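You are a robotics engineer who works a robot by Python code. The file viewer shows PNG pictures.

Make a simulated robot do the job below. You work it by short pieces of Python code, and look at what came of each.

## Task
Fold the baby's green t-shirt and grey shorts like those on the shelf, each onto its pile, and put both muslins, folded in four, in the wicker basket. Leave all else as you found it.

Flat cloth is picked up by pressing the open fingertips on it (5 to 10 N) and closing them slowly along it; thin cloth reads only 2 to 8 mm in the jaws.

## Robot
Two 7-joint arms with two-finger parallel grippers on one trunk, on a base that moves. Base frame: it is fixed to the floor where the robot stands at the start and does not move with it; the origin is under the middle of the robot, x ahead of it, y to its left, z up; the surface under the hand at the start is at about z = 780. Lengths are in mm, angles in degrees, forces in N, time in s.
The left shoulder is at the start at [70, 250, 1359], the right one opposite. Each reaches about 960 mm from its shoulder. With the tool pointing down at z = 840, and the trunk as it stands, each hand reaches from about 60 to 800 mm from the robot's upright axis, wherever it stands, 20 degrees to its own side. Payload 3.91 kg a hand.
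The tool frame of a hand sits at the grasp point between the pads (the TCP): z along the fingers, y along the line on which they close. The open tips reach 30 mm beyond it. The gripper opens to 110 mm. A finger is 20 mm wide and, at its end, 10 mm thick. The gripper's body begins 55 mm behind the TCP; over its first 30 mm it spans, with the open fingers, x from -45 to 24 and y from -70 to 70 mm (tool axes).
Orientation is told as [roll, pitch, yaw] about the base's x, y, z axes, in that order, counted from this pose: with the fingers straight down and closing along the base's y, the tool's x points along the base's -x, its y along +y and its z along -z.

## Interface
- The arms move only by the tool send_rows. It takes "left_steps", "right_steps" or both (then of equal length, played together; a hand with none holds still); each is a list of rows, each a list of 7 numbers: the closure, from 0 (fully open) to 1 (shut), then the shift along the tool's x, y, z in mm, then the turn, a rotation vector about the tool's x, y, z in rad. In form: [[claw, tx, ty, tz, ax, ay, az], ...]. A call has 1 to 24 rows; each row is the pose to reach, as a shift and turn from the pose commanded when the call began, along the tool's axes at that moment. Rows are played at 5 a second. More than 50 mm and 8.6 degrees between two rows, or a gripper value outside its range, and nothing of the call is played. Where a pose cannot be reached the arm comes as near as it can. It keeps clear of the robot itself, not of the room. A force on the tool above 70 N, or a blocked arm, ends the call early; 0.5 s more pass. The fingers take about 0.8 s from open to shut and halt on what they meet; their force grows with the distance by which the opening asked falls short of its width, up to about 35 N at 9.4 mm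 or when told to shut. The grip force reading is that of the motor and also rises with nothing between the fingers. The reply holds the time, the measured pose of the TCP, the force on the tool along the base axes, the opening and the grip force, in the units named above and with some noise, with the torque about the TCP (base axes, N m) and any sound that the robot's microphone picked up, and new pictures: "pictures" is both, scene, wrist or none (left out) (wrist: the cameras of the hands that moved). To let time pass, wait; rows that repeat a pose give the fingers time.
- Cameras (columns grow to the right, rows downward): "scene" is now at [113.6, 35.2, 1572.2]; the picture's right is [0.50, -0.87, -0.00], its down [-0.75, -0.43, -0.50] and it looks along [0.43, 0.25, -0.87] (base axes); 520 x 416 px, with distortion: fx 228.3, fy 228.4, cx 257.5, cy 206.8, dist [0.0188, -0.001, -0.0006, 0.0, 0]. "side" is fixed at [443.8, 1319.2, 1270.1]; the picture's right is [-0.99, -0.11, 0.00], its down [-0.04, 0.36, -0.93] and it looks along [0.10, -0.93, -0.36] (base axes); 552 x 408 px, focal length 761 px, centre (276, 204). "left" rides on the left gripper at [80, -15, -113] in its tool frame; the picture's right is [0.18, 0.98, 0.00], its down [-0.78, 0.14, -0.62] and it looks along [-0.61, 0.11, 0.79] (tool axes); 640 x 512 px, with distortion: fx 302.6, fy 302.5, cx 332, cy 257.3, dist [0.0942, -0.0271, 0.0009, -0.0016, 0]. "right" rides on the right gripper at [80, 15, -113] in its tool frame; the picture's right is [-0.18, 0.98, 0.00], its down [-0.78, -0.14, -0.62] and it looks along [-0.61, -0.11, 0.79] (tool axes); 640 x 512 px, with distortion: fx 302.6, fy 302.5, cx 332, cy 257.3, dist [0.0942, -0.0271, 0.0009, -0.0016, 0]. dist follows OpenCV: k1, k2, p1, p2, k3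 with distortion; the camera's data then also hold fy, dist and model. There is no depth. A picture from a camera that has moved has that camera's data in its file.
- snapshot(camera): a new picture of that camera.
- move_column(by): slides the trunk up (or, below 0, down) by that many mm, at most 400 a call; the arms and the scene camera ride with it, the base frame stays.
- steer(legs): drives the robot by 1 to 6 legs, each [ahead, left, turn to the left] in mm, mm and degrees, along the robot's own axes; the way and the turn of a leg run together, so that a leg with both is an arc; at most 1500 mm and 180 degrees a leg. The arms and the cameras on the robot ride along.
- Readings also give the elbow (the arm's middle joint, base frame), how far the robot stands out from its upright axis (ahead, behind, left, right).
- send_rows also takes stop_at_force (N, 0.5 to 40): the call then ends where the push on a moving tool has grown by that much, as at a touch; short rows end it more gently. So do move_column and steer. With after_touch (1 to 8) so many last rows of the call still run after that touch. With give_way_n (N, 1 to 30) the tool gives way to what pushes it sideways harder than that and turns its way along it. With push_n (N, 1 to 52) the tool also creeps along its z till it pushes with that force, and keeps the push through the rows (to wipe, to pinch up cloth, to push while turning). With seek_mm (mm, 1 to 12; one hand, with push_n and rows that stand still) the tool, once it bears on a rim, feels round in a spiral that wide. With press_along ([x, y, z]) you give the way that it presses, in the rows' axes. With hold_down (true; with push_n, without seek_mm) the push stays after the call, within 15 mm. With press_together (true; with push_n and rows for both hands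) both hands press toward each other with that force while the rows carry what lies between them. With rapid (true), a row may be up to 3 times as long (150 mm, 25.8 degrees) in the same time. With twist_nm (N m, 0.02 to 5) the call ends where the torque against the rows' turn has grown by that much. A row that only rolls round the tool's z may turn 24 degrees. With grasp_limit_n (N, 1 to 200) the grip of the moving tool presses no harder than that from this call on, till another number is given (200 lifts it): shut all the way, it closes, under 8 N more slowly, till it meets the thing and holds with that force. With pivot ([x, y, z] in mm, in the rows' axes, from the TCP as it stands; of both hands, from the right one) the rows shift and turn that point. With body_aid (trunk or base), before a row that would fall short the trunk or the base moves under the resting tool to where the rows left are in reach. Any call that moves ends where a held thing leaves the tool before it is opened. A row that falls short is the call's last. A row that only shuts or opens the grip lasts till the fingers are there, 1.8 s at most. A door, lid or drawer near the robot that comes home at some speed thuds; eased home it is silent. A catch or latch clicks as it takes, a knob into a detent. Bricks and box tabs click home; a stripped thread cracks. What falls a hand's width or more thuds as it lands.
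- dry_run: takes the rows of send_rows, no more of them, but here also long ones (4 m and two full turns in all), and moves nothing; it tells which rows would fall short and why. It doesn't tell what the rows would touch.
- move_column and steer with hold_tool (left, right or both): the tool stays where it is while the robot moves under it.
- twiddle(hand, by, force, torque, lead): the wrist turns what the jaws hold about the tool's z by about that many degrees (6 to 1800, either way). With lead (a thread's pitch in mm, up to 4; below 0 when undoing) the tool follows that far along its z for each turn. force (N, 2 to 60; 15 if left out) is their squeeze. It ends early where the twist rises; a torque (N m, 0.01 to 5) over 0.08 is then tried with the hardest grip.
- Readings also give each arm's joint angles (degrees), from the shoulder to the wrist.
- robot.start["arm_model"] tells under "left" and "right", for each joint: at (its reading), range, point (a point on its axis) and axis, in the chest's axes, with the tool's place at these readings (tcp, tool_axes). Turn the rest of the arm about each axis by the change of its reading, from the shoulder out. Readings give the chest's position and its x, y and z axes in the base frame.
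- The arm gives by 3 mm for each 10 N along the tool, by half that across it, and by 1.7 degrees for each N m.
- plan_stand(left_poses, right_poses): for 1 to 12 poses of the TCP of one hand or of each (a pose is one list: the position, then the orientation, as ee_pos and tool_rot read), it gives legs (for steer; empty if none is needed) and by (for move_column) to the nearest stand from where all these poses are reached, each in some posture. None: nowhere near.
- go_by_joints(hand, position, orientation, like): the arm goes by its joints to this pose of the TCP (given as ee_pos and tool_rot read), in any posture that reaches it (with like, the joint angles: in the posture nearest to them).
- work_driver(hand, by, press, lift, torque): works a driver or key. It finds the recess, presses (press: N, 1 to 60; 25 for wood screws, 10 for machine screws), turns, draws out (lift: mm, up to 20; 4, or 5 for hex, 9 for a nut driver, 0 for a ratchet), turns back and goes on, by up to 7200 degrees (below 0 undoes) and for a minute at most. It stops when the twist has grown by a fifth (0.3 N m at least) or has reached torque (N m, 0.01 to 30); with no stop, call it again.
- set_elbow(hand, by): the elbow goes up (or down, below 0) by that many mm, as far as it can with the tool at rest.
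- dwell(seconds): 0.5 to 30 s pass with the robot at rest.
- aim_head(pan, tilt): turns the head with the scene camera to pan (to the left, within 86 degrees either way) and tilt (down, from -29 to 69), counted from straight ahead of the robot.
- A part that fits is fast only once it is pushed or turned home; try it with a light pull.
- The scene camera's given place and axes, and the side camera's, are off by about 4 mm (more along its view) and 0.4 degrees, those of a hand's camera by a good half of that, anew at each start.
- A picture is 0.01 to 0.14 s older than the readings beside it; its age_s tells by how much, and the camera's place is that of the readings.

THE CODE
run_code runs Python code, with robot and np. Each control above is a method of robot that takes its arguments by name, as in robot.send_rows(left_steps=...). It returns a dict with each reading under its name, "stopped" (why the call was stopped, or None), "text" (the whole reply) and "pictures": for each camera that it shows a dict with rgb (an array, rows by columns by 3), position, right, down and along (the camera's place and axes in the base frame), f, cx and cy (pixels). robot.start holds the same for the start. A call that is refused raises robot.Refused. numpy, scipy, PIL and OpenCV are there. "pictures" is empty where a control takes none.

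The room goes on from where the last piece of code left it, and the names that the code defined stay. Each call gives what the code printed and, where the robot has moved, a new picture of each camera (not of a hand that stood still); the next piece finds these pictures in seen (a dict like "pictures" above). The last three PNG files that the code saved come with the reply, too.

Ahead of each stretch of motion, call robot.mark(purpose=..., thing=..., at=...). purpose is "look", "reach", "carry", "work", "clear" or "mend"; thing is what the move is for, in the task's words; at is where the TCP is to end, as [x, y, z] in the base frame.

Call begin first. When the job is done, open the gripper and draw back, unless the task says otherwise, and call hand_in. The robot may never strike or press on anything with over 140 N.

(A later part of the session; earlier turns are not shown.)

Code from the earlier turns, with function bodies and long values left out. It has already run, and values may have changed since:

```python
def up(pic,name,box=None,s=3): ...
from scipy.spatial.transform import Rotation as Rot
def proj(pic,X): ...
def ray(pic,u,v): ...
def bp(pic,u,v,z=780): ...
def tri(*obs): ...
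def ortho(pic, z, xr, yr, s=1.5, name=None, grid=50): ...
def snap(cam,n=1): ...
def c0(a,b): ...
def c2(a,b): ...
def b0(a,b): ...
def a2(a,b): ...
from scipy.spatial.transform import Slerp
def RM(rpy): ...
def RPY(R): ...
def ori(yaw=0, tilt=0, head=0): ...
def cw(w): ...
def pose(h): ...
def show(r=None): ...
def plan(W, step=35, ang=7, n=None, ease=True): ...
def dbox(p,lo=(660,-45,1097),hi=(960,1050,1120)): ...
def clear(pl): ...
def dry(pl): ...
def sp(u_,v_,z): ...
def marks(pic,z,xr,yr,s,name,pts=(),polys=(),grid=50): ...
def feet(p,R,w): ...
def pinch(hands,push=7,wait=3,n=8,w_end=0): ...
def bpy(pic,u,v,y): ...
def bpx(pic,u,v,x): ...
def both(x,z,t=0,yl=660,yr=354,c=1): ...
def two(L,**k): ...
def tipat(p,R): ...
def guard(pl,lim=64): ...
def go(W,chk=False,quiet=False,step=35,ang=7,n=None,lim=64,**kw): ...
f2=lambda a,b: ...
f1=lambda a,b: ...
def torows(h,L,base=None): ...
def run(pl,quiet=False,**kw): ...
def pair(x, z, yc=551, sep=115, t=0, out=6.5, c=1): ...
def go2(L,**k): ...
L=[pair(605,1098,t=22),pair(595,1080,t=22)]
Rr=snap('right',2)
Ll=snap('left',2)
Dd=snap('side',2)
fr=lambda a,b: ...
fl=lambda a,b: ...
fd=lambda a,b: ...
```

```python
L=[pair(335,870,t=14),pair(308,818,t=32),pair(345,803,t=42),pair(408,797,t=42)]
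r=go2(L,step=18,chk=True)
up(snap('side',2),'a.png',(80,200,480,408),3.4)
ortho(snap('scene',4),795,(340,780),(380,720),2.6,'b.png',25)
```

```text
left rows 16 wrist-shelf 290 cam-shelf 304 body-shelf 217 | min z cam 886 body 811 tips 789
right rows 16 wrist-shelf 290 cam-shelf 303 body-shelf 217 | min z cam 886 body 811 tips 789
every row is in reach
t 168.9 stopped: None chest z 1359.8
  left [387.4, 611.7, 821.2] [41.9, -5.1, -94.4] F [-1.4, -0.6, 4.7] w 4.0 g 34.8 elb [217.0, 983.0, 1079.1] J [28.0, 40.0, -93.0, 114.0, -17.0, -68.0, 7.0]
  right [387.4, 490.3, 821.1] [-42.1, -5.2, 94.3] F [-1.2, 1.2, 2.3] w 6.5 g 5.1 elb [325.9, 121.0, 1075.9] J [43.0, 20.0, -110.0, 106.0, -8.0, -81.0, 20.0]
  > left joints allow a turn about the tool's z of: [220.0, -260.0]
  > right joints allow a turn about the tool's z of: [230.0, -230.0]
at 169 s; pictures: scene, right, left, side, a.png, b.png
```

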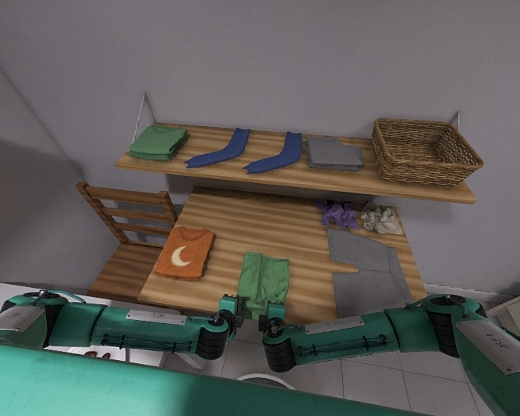

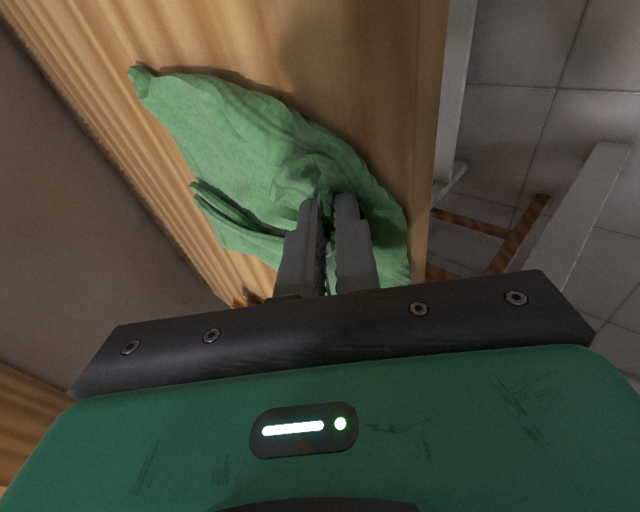

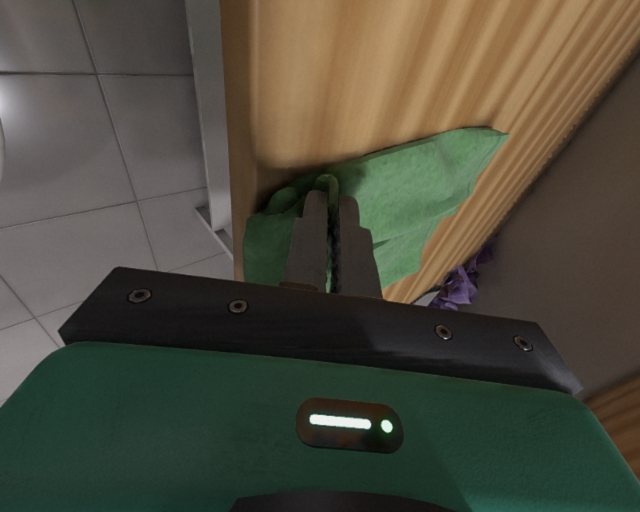

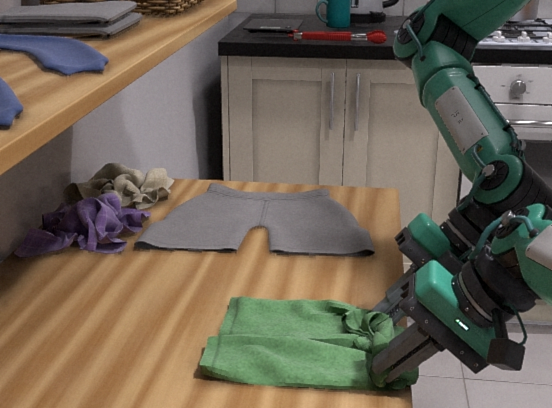

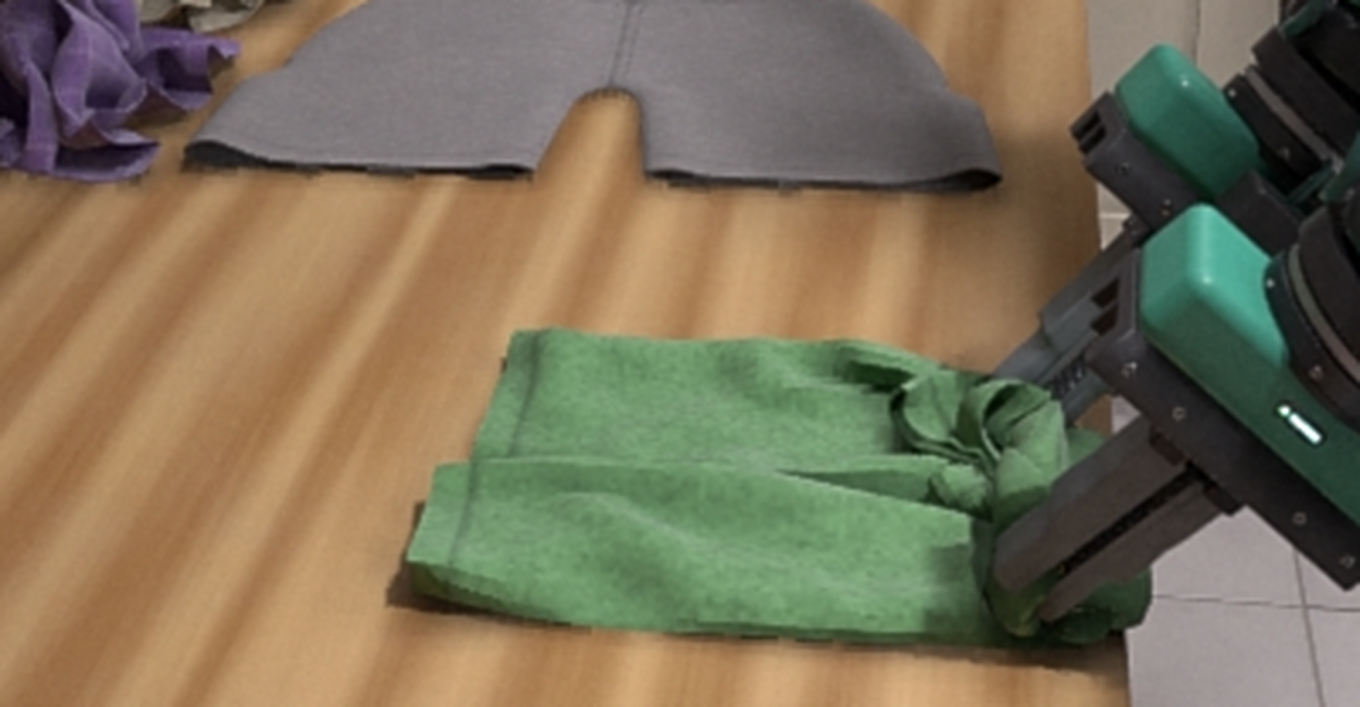

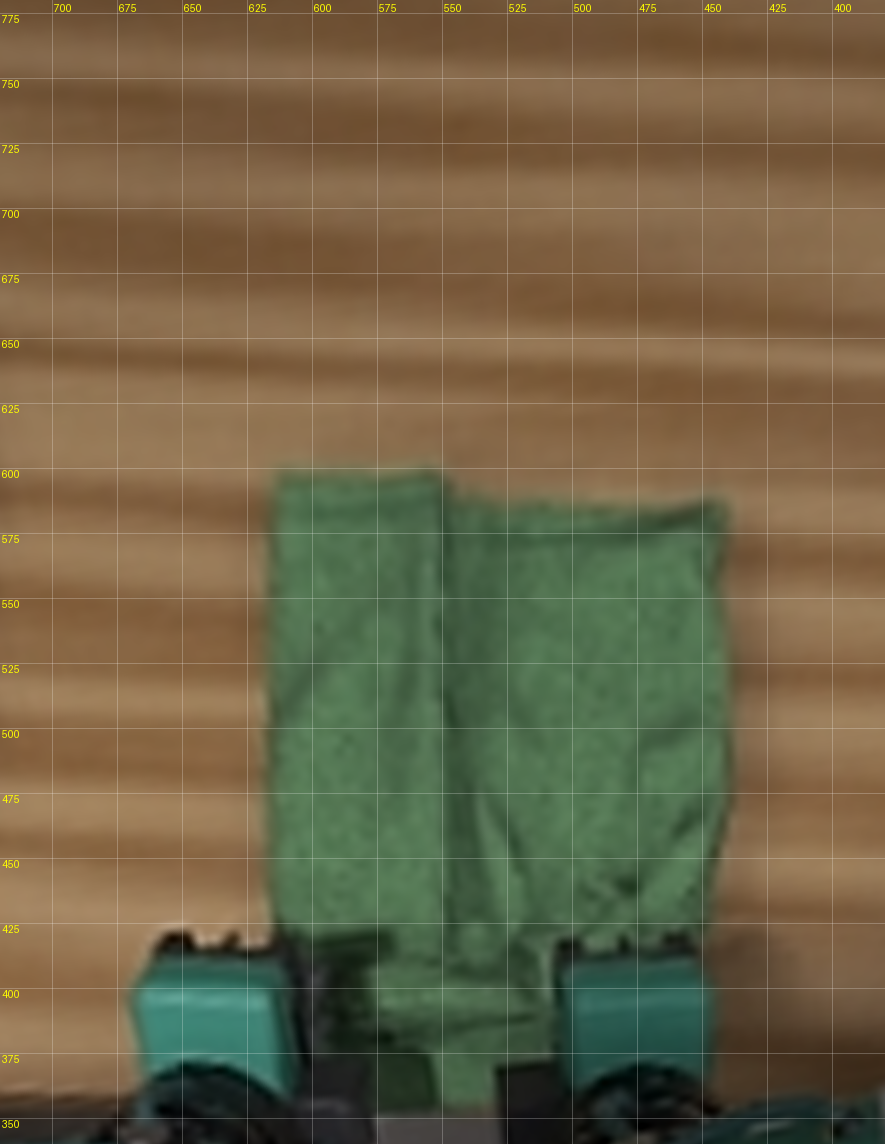

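```python
robot.mark(purpose="mend",thing="green t-shirt",at=[580,598,850])
l1,r1=pair(385,815,t=42); l2,r2=pair(345,830,t=42)
go({'left':[l1],'right':[(r1[0],r1[1],1)]},n=3,quiet=True)
go({'right':[(None,None,cw(26))]},n=2,quiet=True)
Ra=ori(120,20,30); Rb=ori(180,4,40)
r=go({'left':[l2,l2,l2],'right':[(tipat((352,488,862),r1[1]),r1[1],cw(26)),((470,510,915),Ra,cw(45)),(tipat((580,596,828),Rb),Rb,cw(56))]},step=35,chk=True)
Rr=snap('right',2)
marks(Rr,797,(440,680),(480,720),4,'a.png',polys=feet(*pose('right'),56),grid=25)
up(snap('side',2),'b.png',(150,200,480,408),4)
```

```text
left rows 17 wrist-shelf 451 cam-shelf 433 body-shelf 338 | min z cam 909 body 834 tips 812
right rows 17 wrist-shelf 104 cam-shelf 101 body-shelf 102 | min z cam 920 body 845 tips 815
every row is in reach
t 175.0 stopped: None chest z 1358.5
  left [324.8, 611.5, 852.4] [42.4, -5.0, -94.4] F [0.4, -0.2, -0.2] w 4.0 g 34.7 elb [193.1, 994.0, 1075.0] J [24.0, 42.0, -96.0, 124.0, -23.0, -77.0, 7.0]
  right [578.1, 595.1, 858.0] [-2.4, 3.2, -179.9] F [0.4, 0.1, 0.1] w 55.6 g 0.0 elb [440.9, 276.1, 1212.0] J [69.0, -3.0, -110.0, 63.0, 76.0, -61.0, -107.0]
  > left joints allow a turn about the tool's z of: [220.0, -260.0]
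  > right joints allow a turn about the tool's z of: [300.0, -60.0]
at 175 s; pictures: scene, right, left, side, a.png, b.png
```

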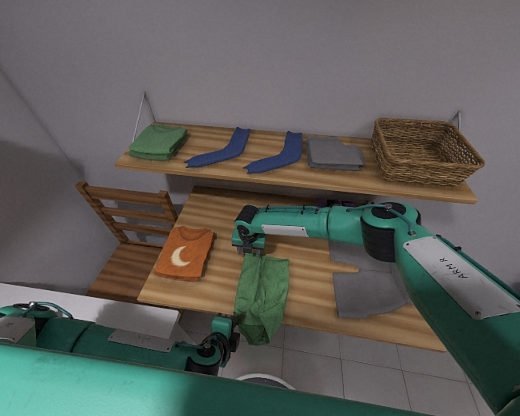

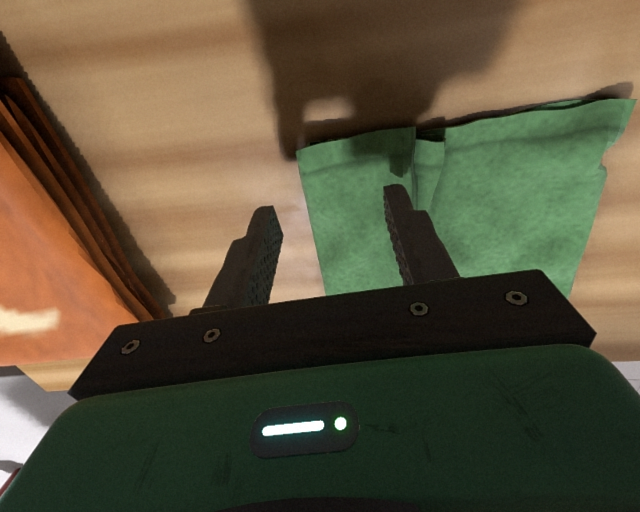

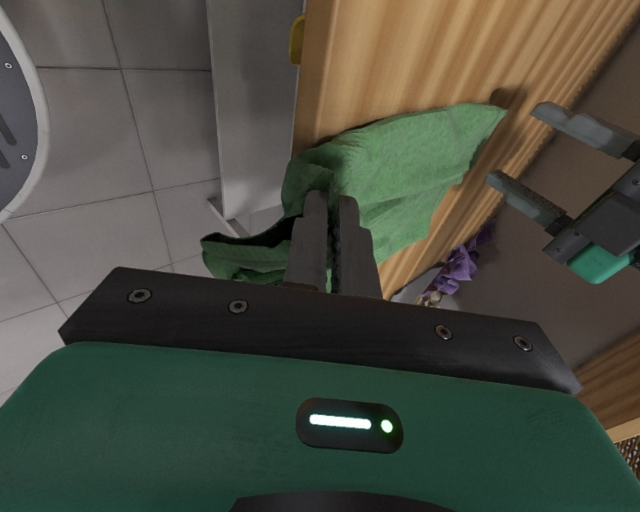

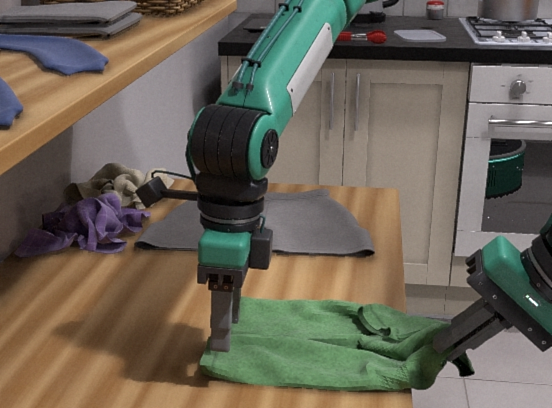

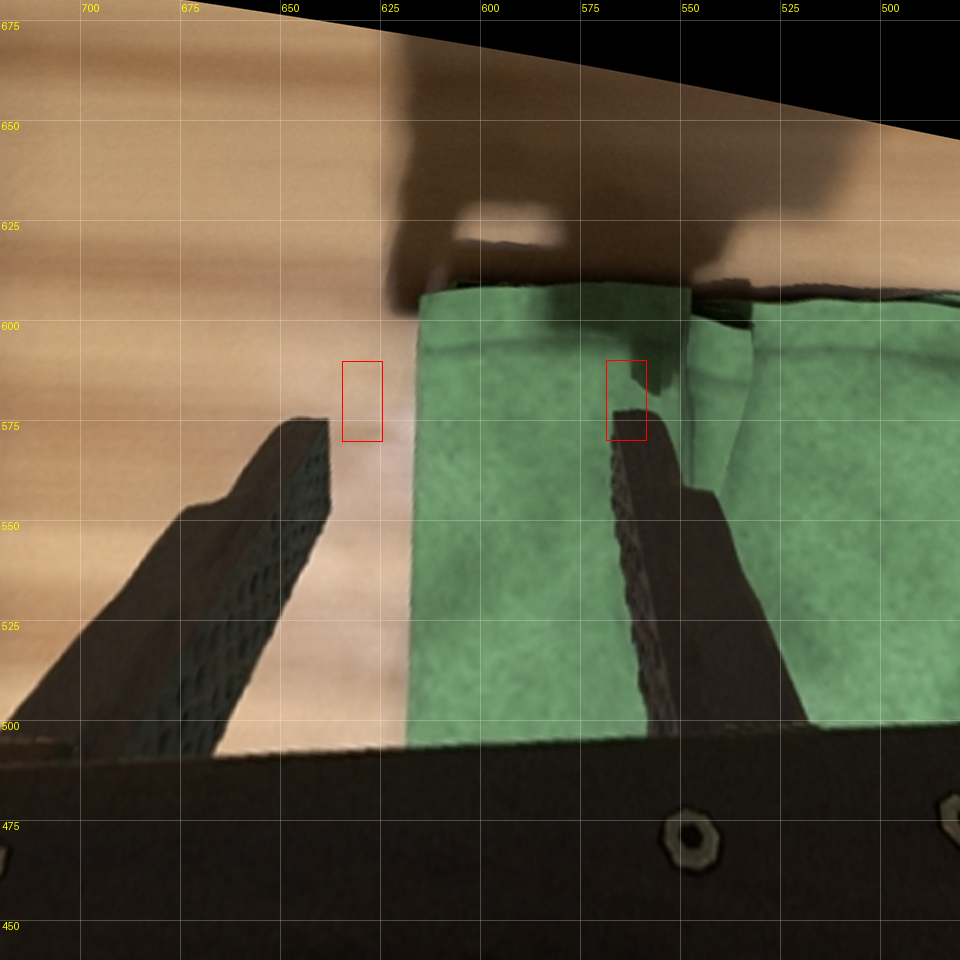

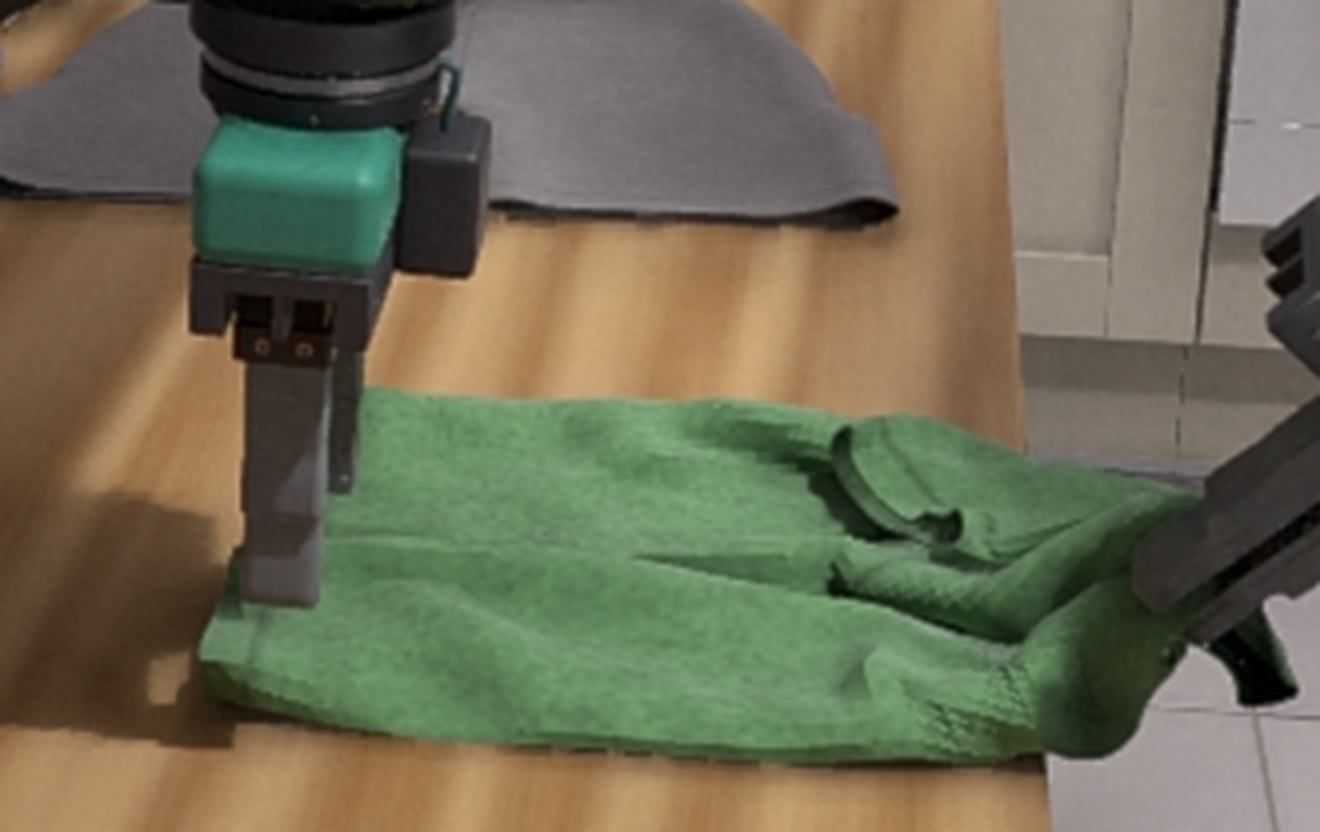

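```python
Rb=ori(180,1,40)
go({'right':[(tipat((587,599,812),Rb),Rb,cw(46)),(tipat((587,599,792),Rb),Rb,cw(46))]},quiet=True,step=18)
r=pinch(['right'],push=7,wait=5,n=8)
up(snap('right',1),'a.png',(200,60,600,300),3)
```

```text
t 185.3 stopped: None chest z 1359.1
  left [324.7, 611.6, 852.5] [42.4, -5.0, -94.4] F [0.4, 0.0, -0.4] w 4.0 g 34.9 elb [192.9, 993.9, 1076.0] J [24.0, 42.0, -96.0, 123.0, -23.0, -77.0, 7.0]
  right [587.6, 598.5, 813.7] [-0.9, 1.0, 179.7] F [0.8, 0.0, 7.3] w 6.9 g 3.4 elb [423.1, 311.0, 1184.3] J [64.0, -8.0, -110.0, 49.0, 79.0, -60.0, -115.0]
  > right joints allow a turn about the tool's z of: [290.0, -50.0]
at 186 s; pictures: scene, right, side, a.png
```

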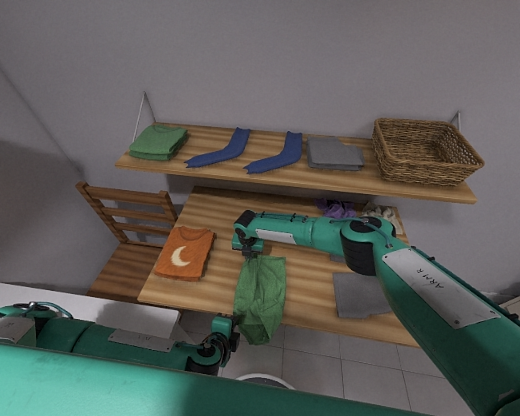

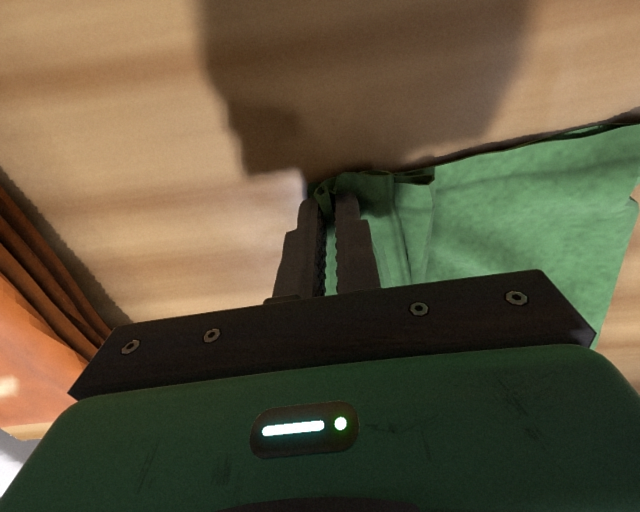

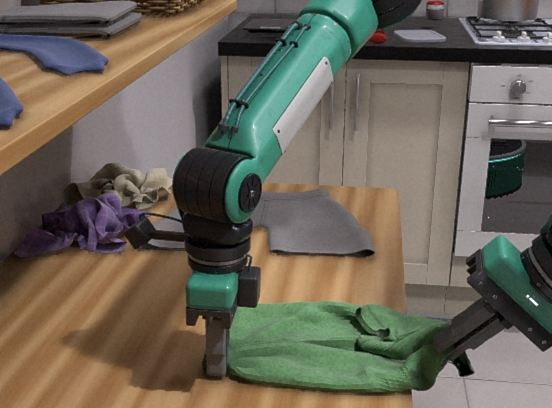

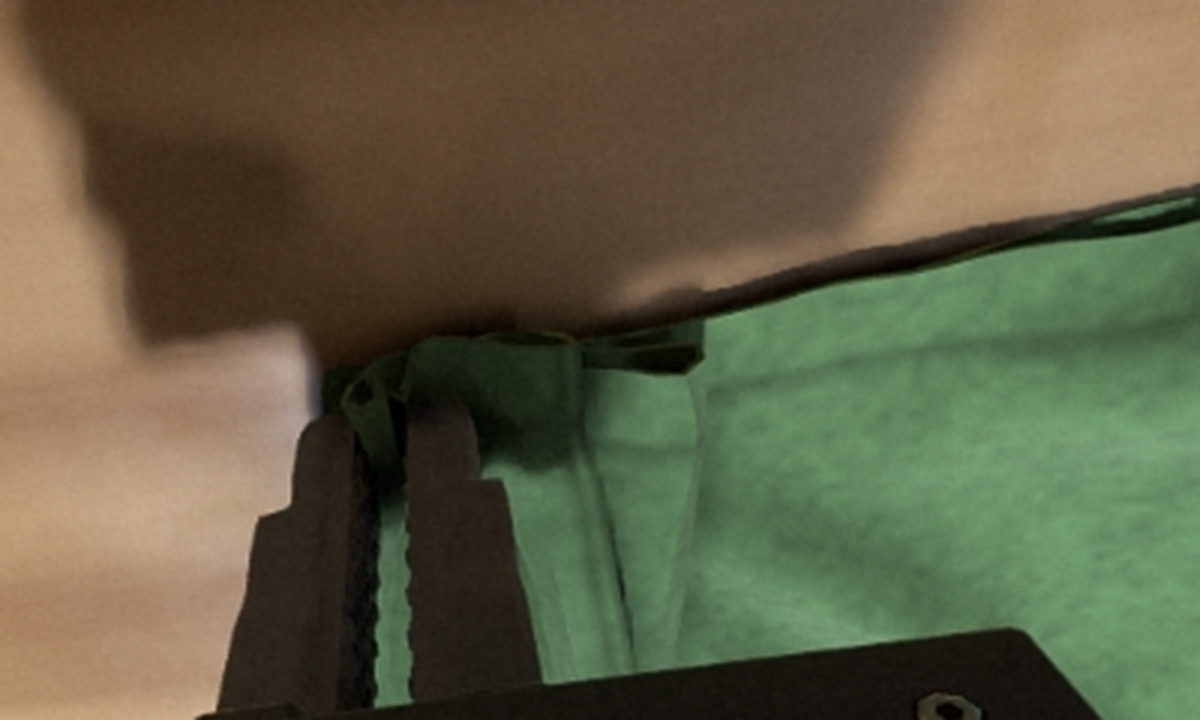

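```python
Rl_end=ori(-90,65,-90); Rl0=pose('left')[1]
sl=Slerp([0,1],Rot.from_matrix([Rl0,Rl_end]))
WL=[];WR=[]
for s,mx,my,z,sep in[(0.08,455,600,850,250),(0.5,430,555,970,262),(1,372,494,1050,268)]:
    a=np.radians(-90*s); d=np.array([np.cos(a),np.sin(a),0])*sep/2; m=np.array([mx,my,z],float)
    Rl=sl(s).as_matrix(); Rr_=ori(180-90*s)
    WL.append((tipat(m-d+[0,0,25],Rl),Rl,1)); WR.append((tipat(m+d,Rr_),Rr_,1))
r=go({'left':WL,'right':WR},step=28,ang=6,chk=True)
robot.dwell(seconds=0.8)
up(snap('right',2),'a.png',(240,60,420,260),5)
up(snap('scene',4),'b.png',(170,230,350,330),8)
up(snap('side',2),'c.png',(280,0,520,408),2.8)
```

```text
left rows 18 wrist-shelf 292 cam-shelf 305 body-shelf 218 | min z cam 927 body 853 tips 832
right rows 18 wrist-shelf 86 cam-shelf 53 body-shelf 57 | min z cam 942 body 881 tips 798
every row is in reach
t 189.6 stopped: None chest z 1359.1
  left [372.3, 655.1, 1087.9] [-0.1, -65.1, -90.0] F [0.1, -0.3, -0.3] w 4.0 g 34.9 elb [174.7, 1118.9, 1290.0] J [56.0, 74.0, -89.0, 130.0, 132.0, -29.0, -82.0]
  right [373.3, 359.2, 1083.1] [0.4, 0.0, 90.4] F [0.0, 0.3, -0.1] w 3.1 g 34.3 elb [384.8, -6.9, 1334.0] J [86.0, 41.0, -103.0, 135.0, 78.0, -81.0, 5.0]
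  > left joints allow a turn about the tool's z of: [100.0, -280.0]
  > right joints allow a turn about the tool's z of: [170.0, -180.0]
at 191 s; pictures: scene, right, left, side, a.png, b.png, c.png
```

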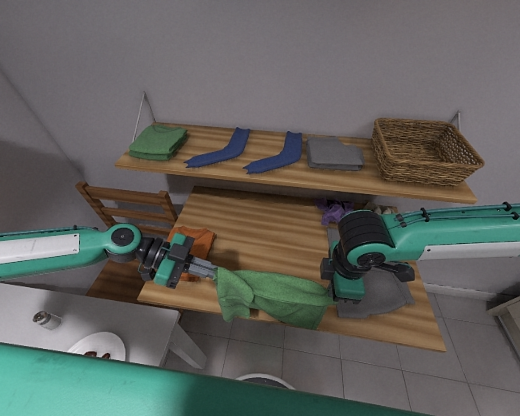

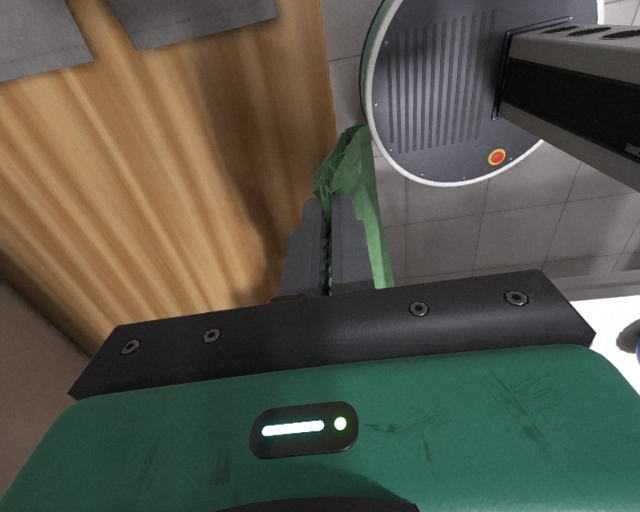

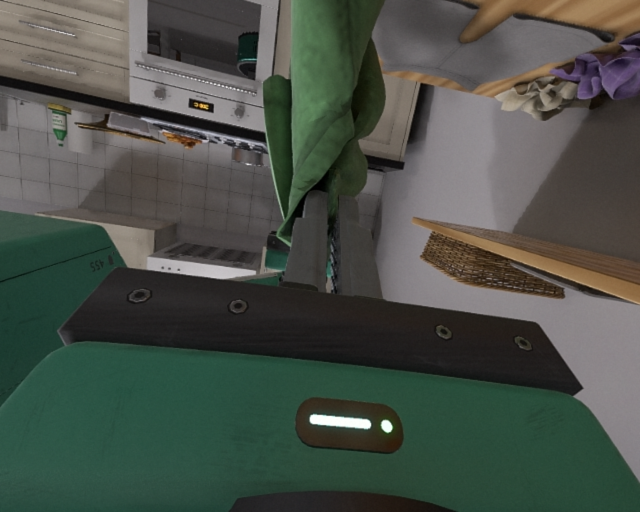

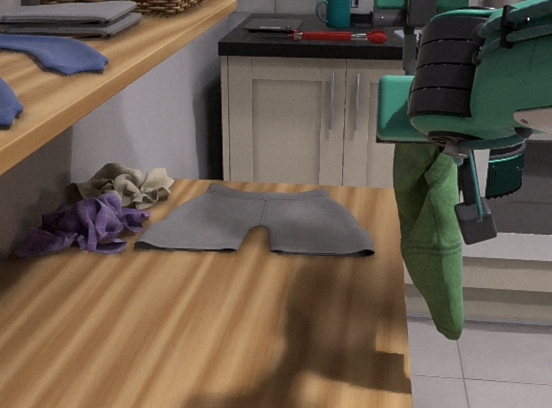

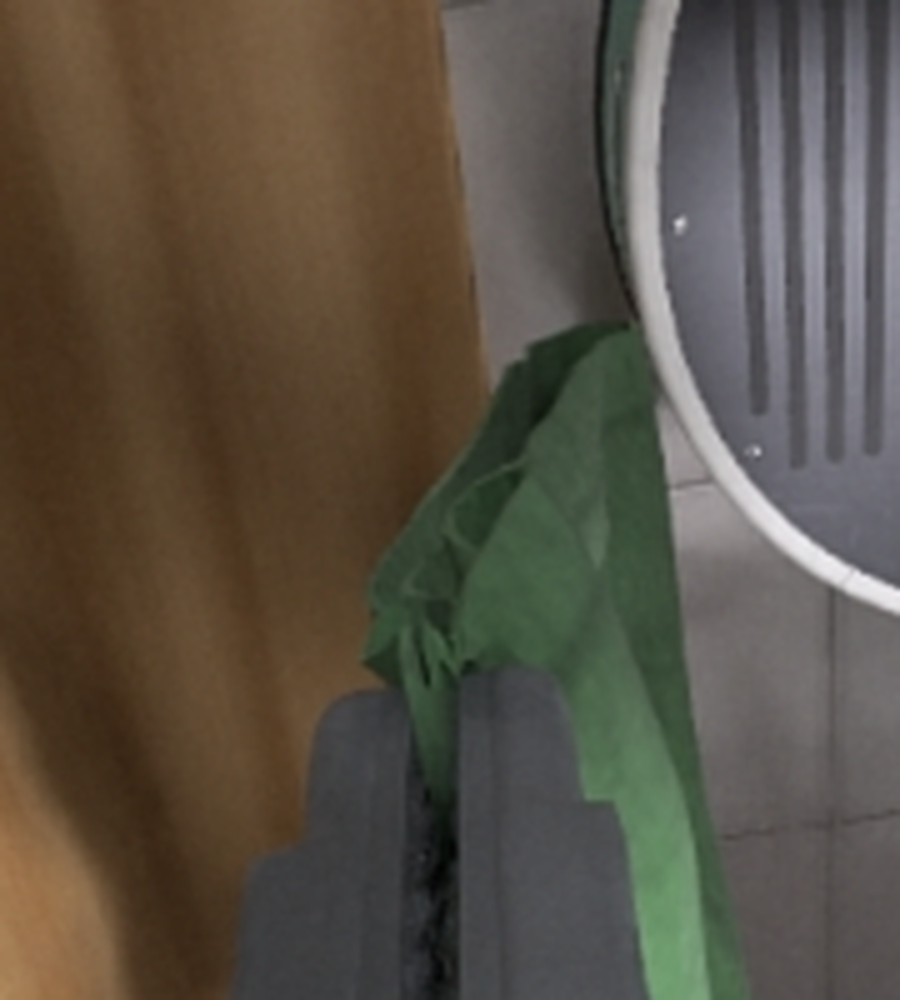

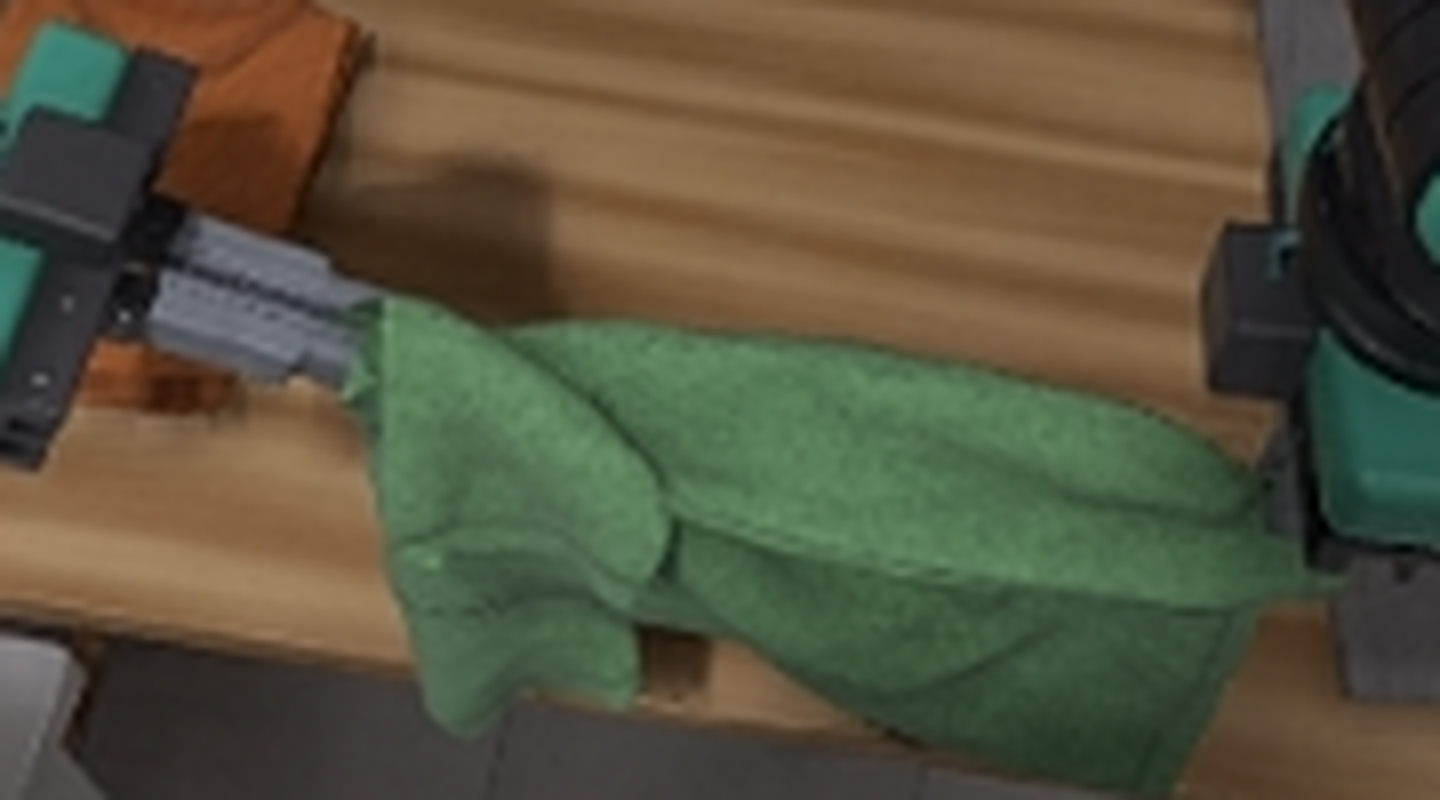

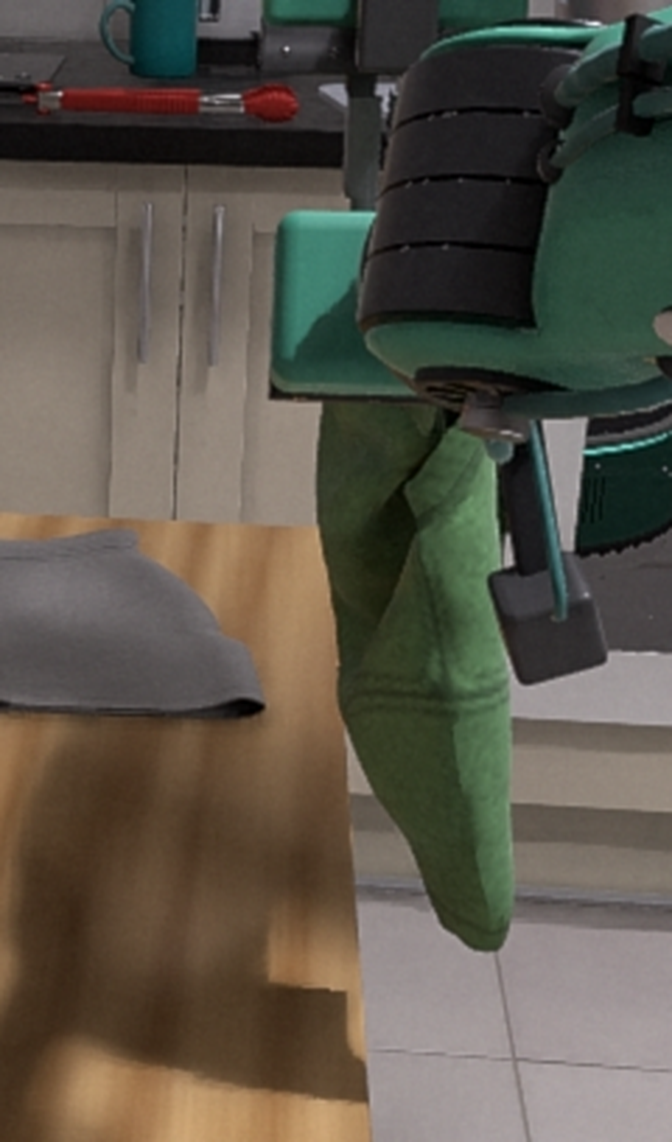

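```python
Ra=ori(-135,50,-90); Rb=ori(-180,40,-90)
pl=plan({'left':[(tipat((372,628,1072),Ra),Ra,1),(tipat((372,628,1068),Rb),Rb,1)]},ang=7)
dry(pl)
```

```text
left rows 15 wrist-shelf 290 cam-shelf 213 body-shelf 213 | min z cam 1065 body 1076 tips 1061
every row is in reach
at 191 s; pictures: scene, side
```

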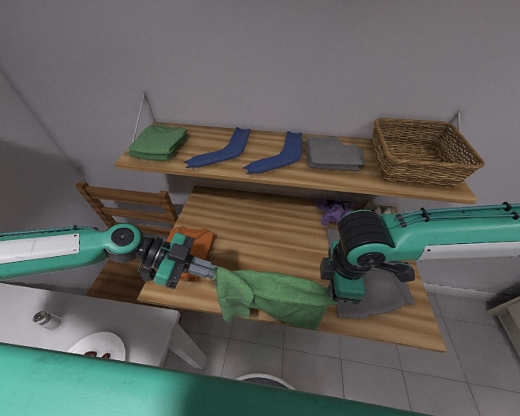

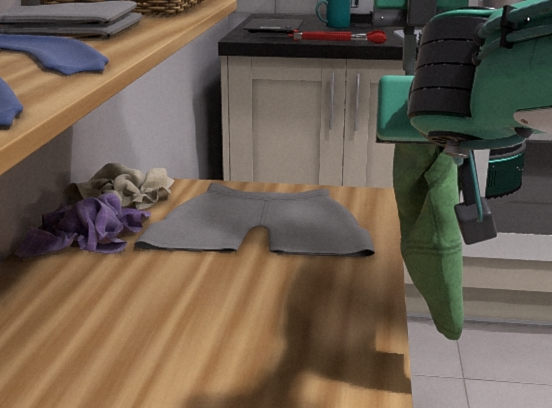

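```python
r=run(pl)
robot.dwell(seconds=0.6)
up(snap('left',2),'a.png',(100,0,540,300),3)
up(snap('scene',4),'b.png',(170,230,350,330),8)
up(snap('side',2),'c.png',(280,0,520,408),2.8)
```

```text
t 194.1 stopped: None chest z 1359.0
  left [372.4, 647.8, 1090.4] [39.9, -0.2, -179.7] F [0.1, -0.3, -0.1] w 3.8 g 34.8 elb [221.9, 1104.0, 1300.1] J [69.0, 69.0, -91.0, 137.0, 88.0, -45.0, -119.0]
  right [373.7, 359.4, 1083.4] [0.4, 0.0, 90.4] F [0.6, 0.3, -0.2] w 3.1 g 34.9 elb [385.9, -7.0, 1334.0] J [86.0, 40.0, -103.0, 135.0, 78.0, -81.0, 5.0]
  > left joints allow a turn about the tool's z of: [50.0, -290.0]
at 195 s; pictures: scene, left, side, a.png, b.png, c.png
```

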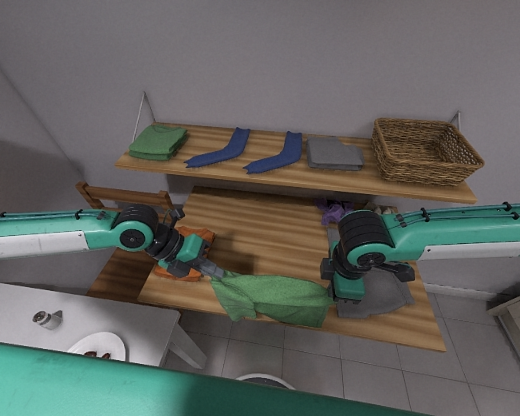

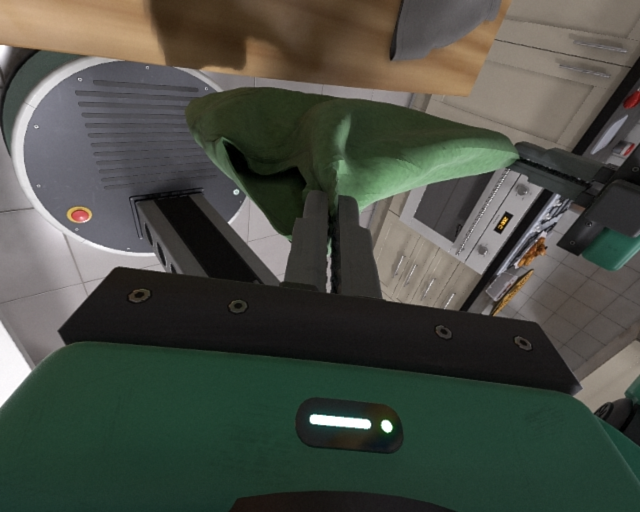

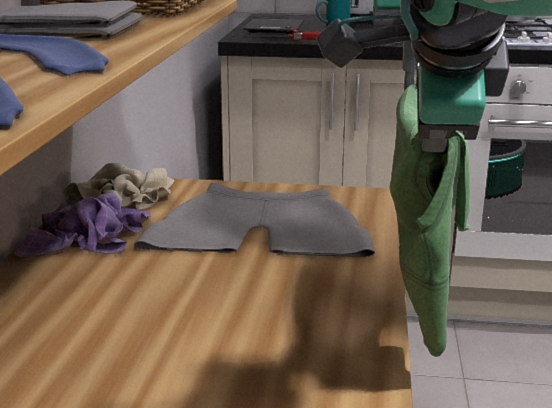

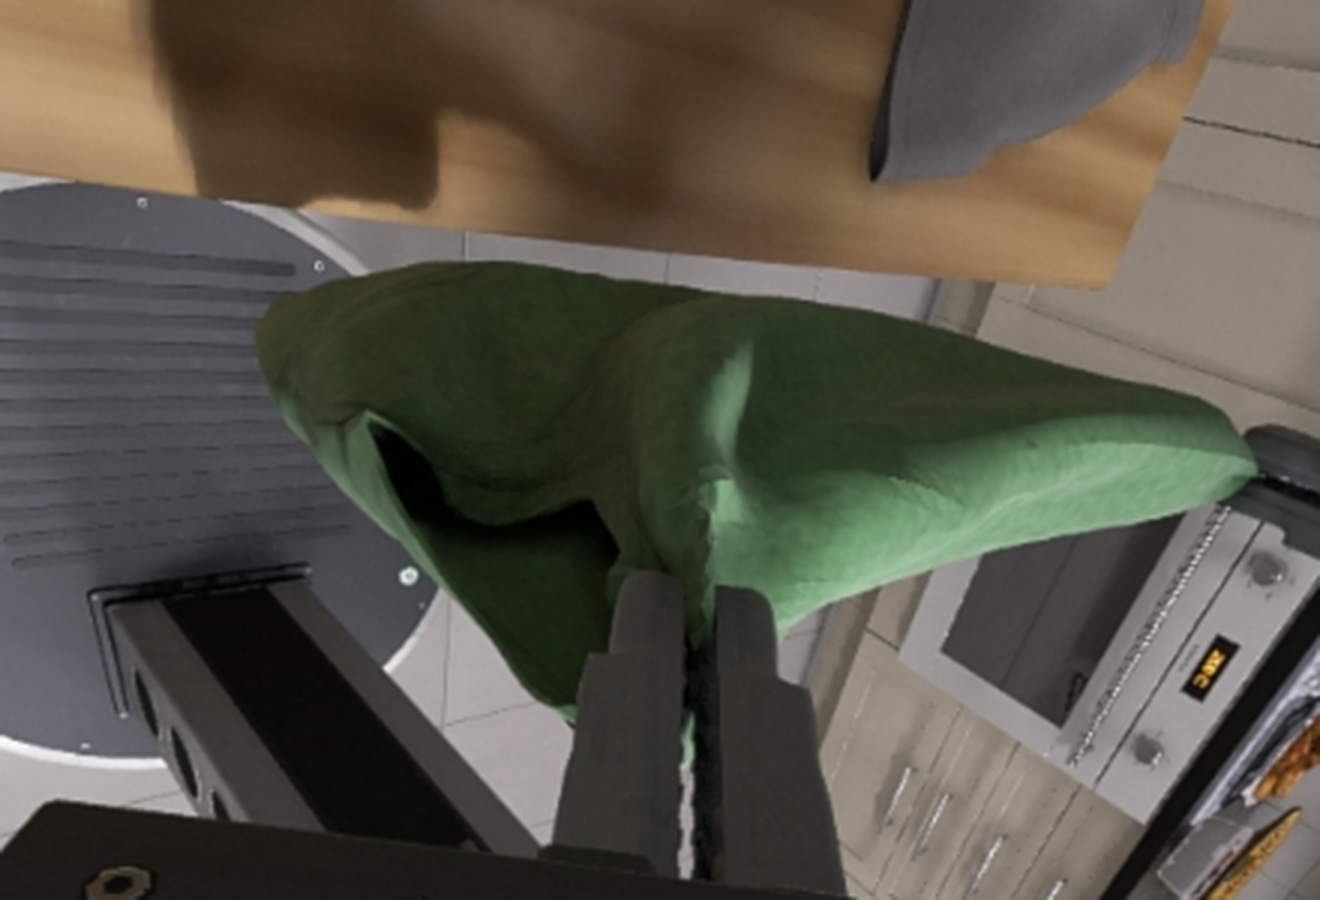

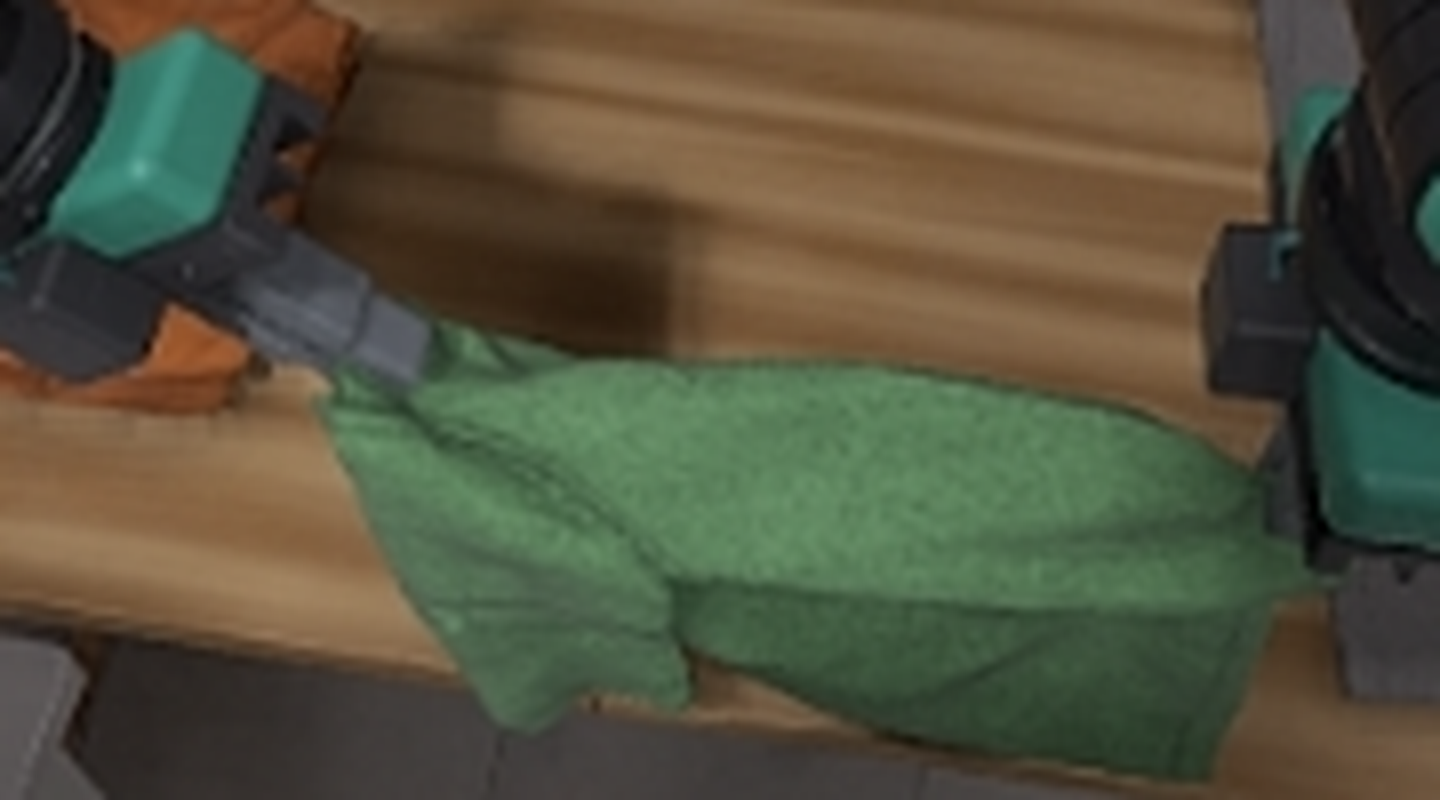

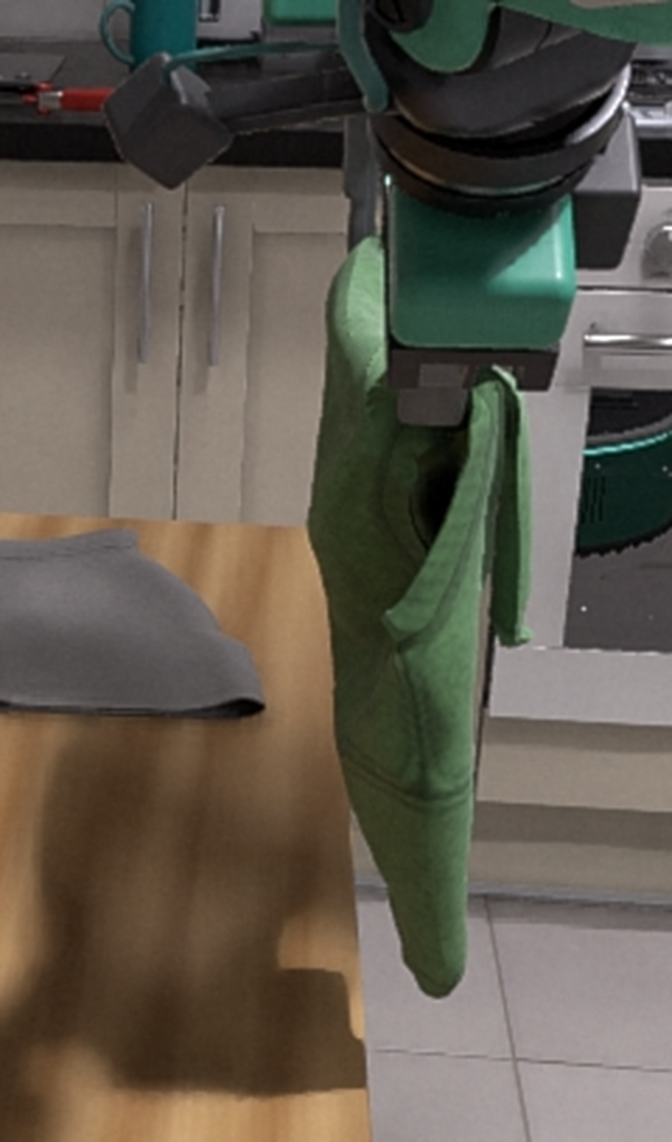

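```python
Rb=ori(-180,40,-90); Rr_=ori(90)
def lay(x,z,dz=12): return (tipat((x,632,z+dz),Rb),Rb,1),(tipat((x,358,z),Rr_),Rr_,1)
r=go2([lay(358,990),lay(362,900),lay(440,868),lay(560,828),lay(648,795,8)],step=24,chk=True)
ortho(snap('scene',4),790,(340,780),(300,760),2.6,'a.png',25)
up(snap('side',2),'b.png',(100,200,440,408),4)
up(snap('right',2),'c.png',(240,60,640,300),3.2)
```

```text
left rows 21 wrist-shelf 120 cam-shelf 155 body-shelf 118 | min z cam 903 body 823 tips 797
right rows 21 wrist-shelf 81 cam-shelf 158 body-shelf 122 | min z cam 938 body 880 tips 795
every row is in reach
t 199.6 stopped: None chest z 1359.6
  left [645.2, 650.4, 827.7] [40.0, 0.5, 179.7] F [0.0, -0.6, -0.1] w 3.8 g 35.6 elb [322.0, 913.0, 1102.0] J [43.0, 28.0, -61.0, 60.0, 95.0, -59.0, -172.0]
  right [648.1, 357.0, 825.5] [0.0, 0.0, 89.7] F [0.1, 0.1, 0.1] w 3.1 g 35.4 elb [423.1, 126.9, 1208.0] J [68.0, 19.0, -107.0, 63.0, 80.0, -60.0, -40.0]
  > left joints allow a turn about the tool's z of: [0.0, -350.0]
  > right joints allow a turn about the tool's z of: [220.0, -130.0]
at 200 s; pictures: scene, right, left, side, a.png, b.png, c.png
```

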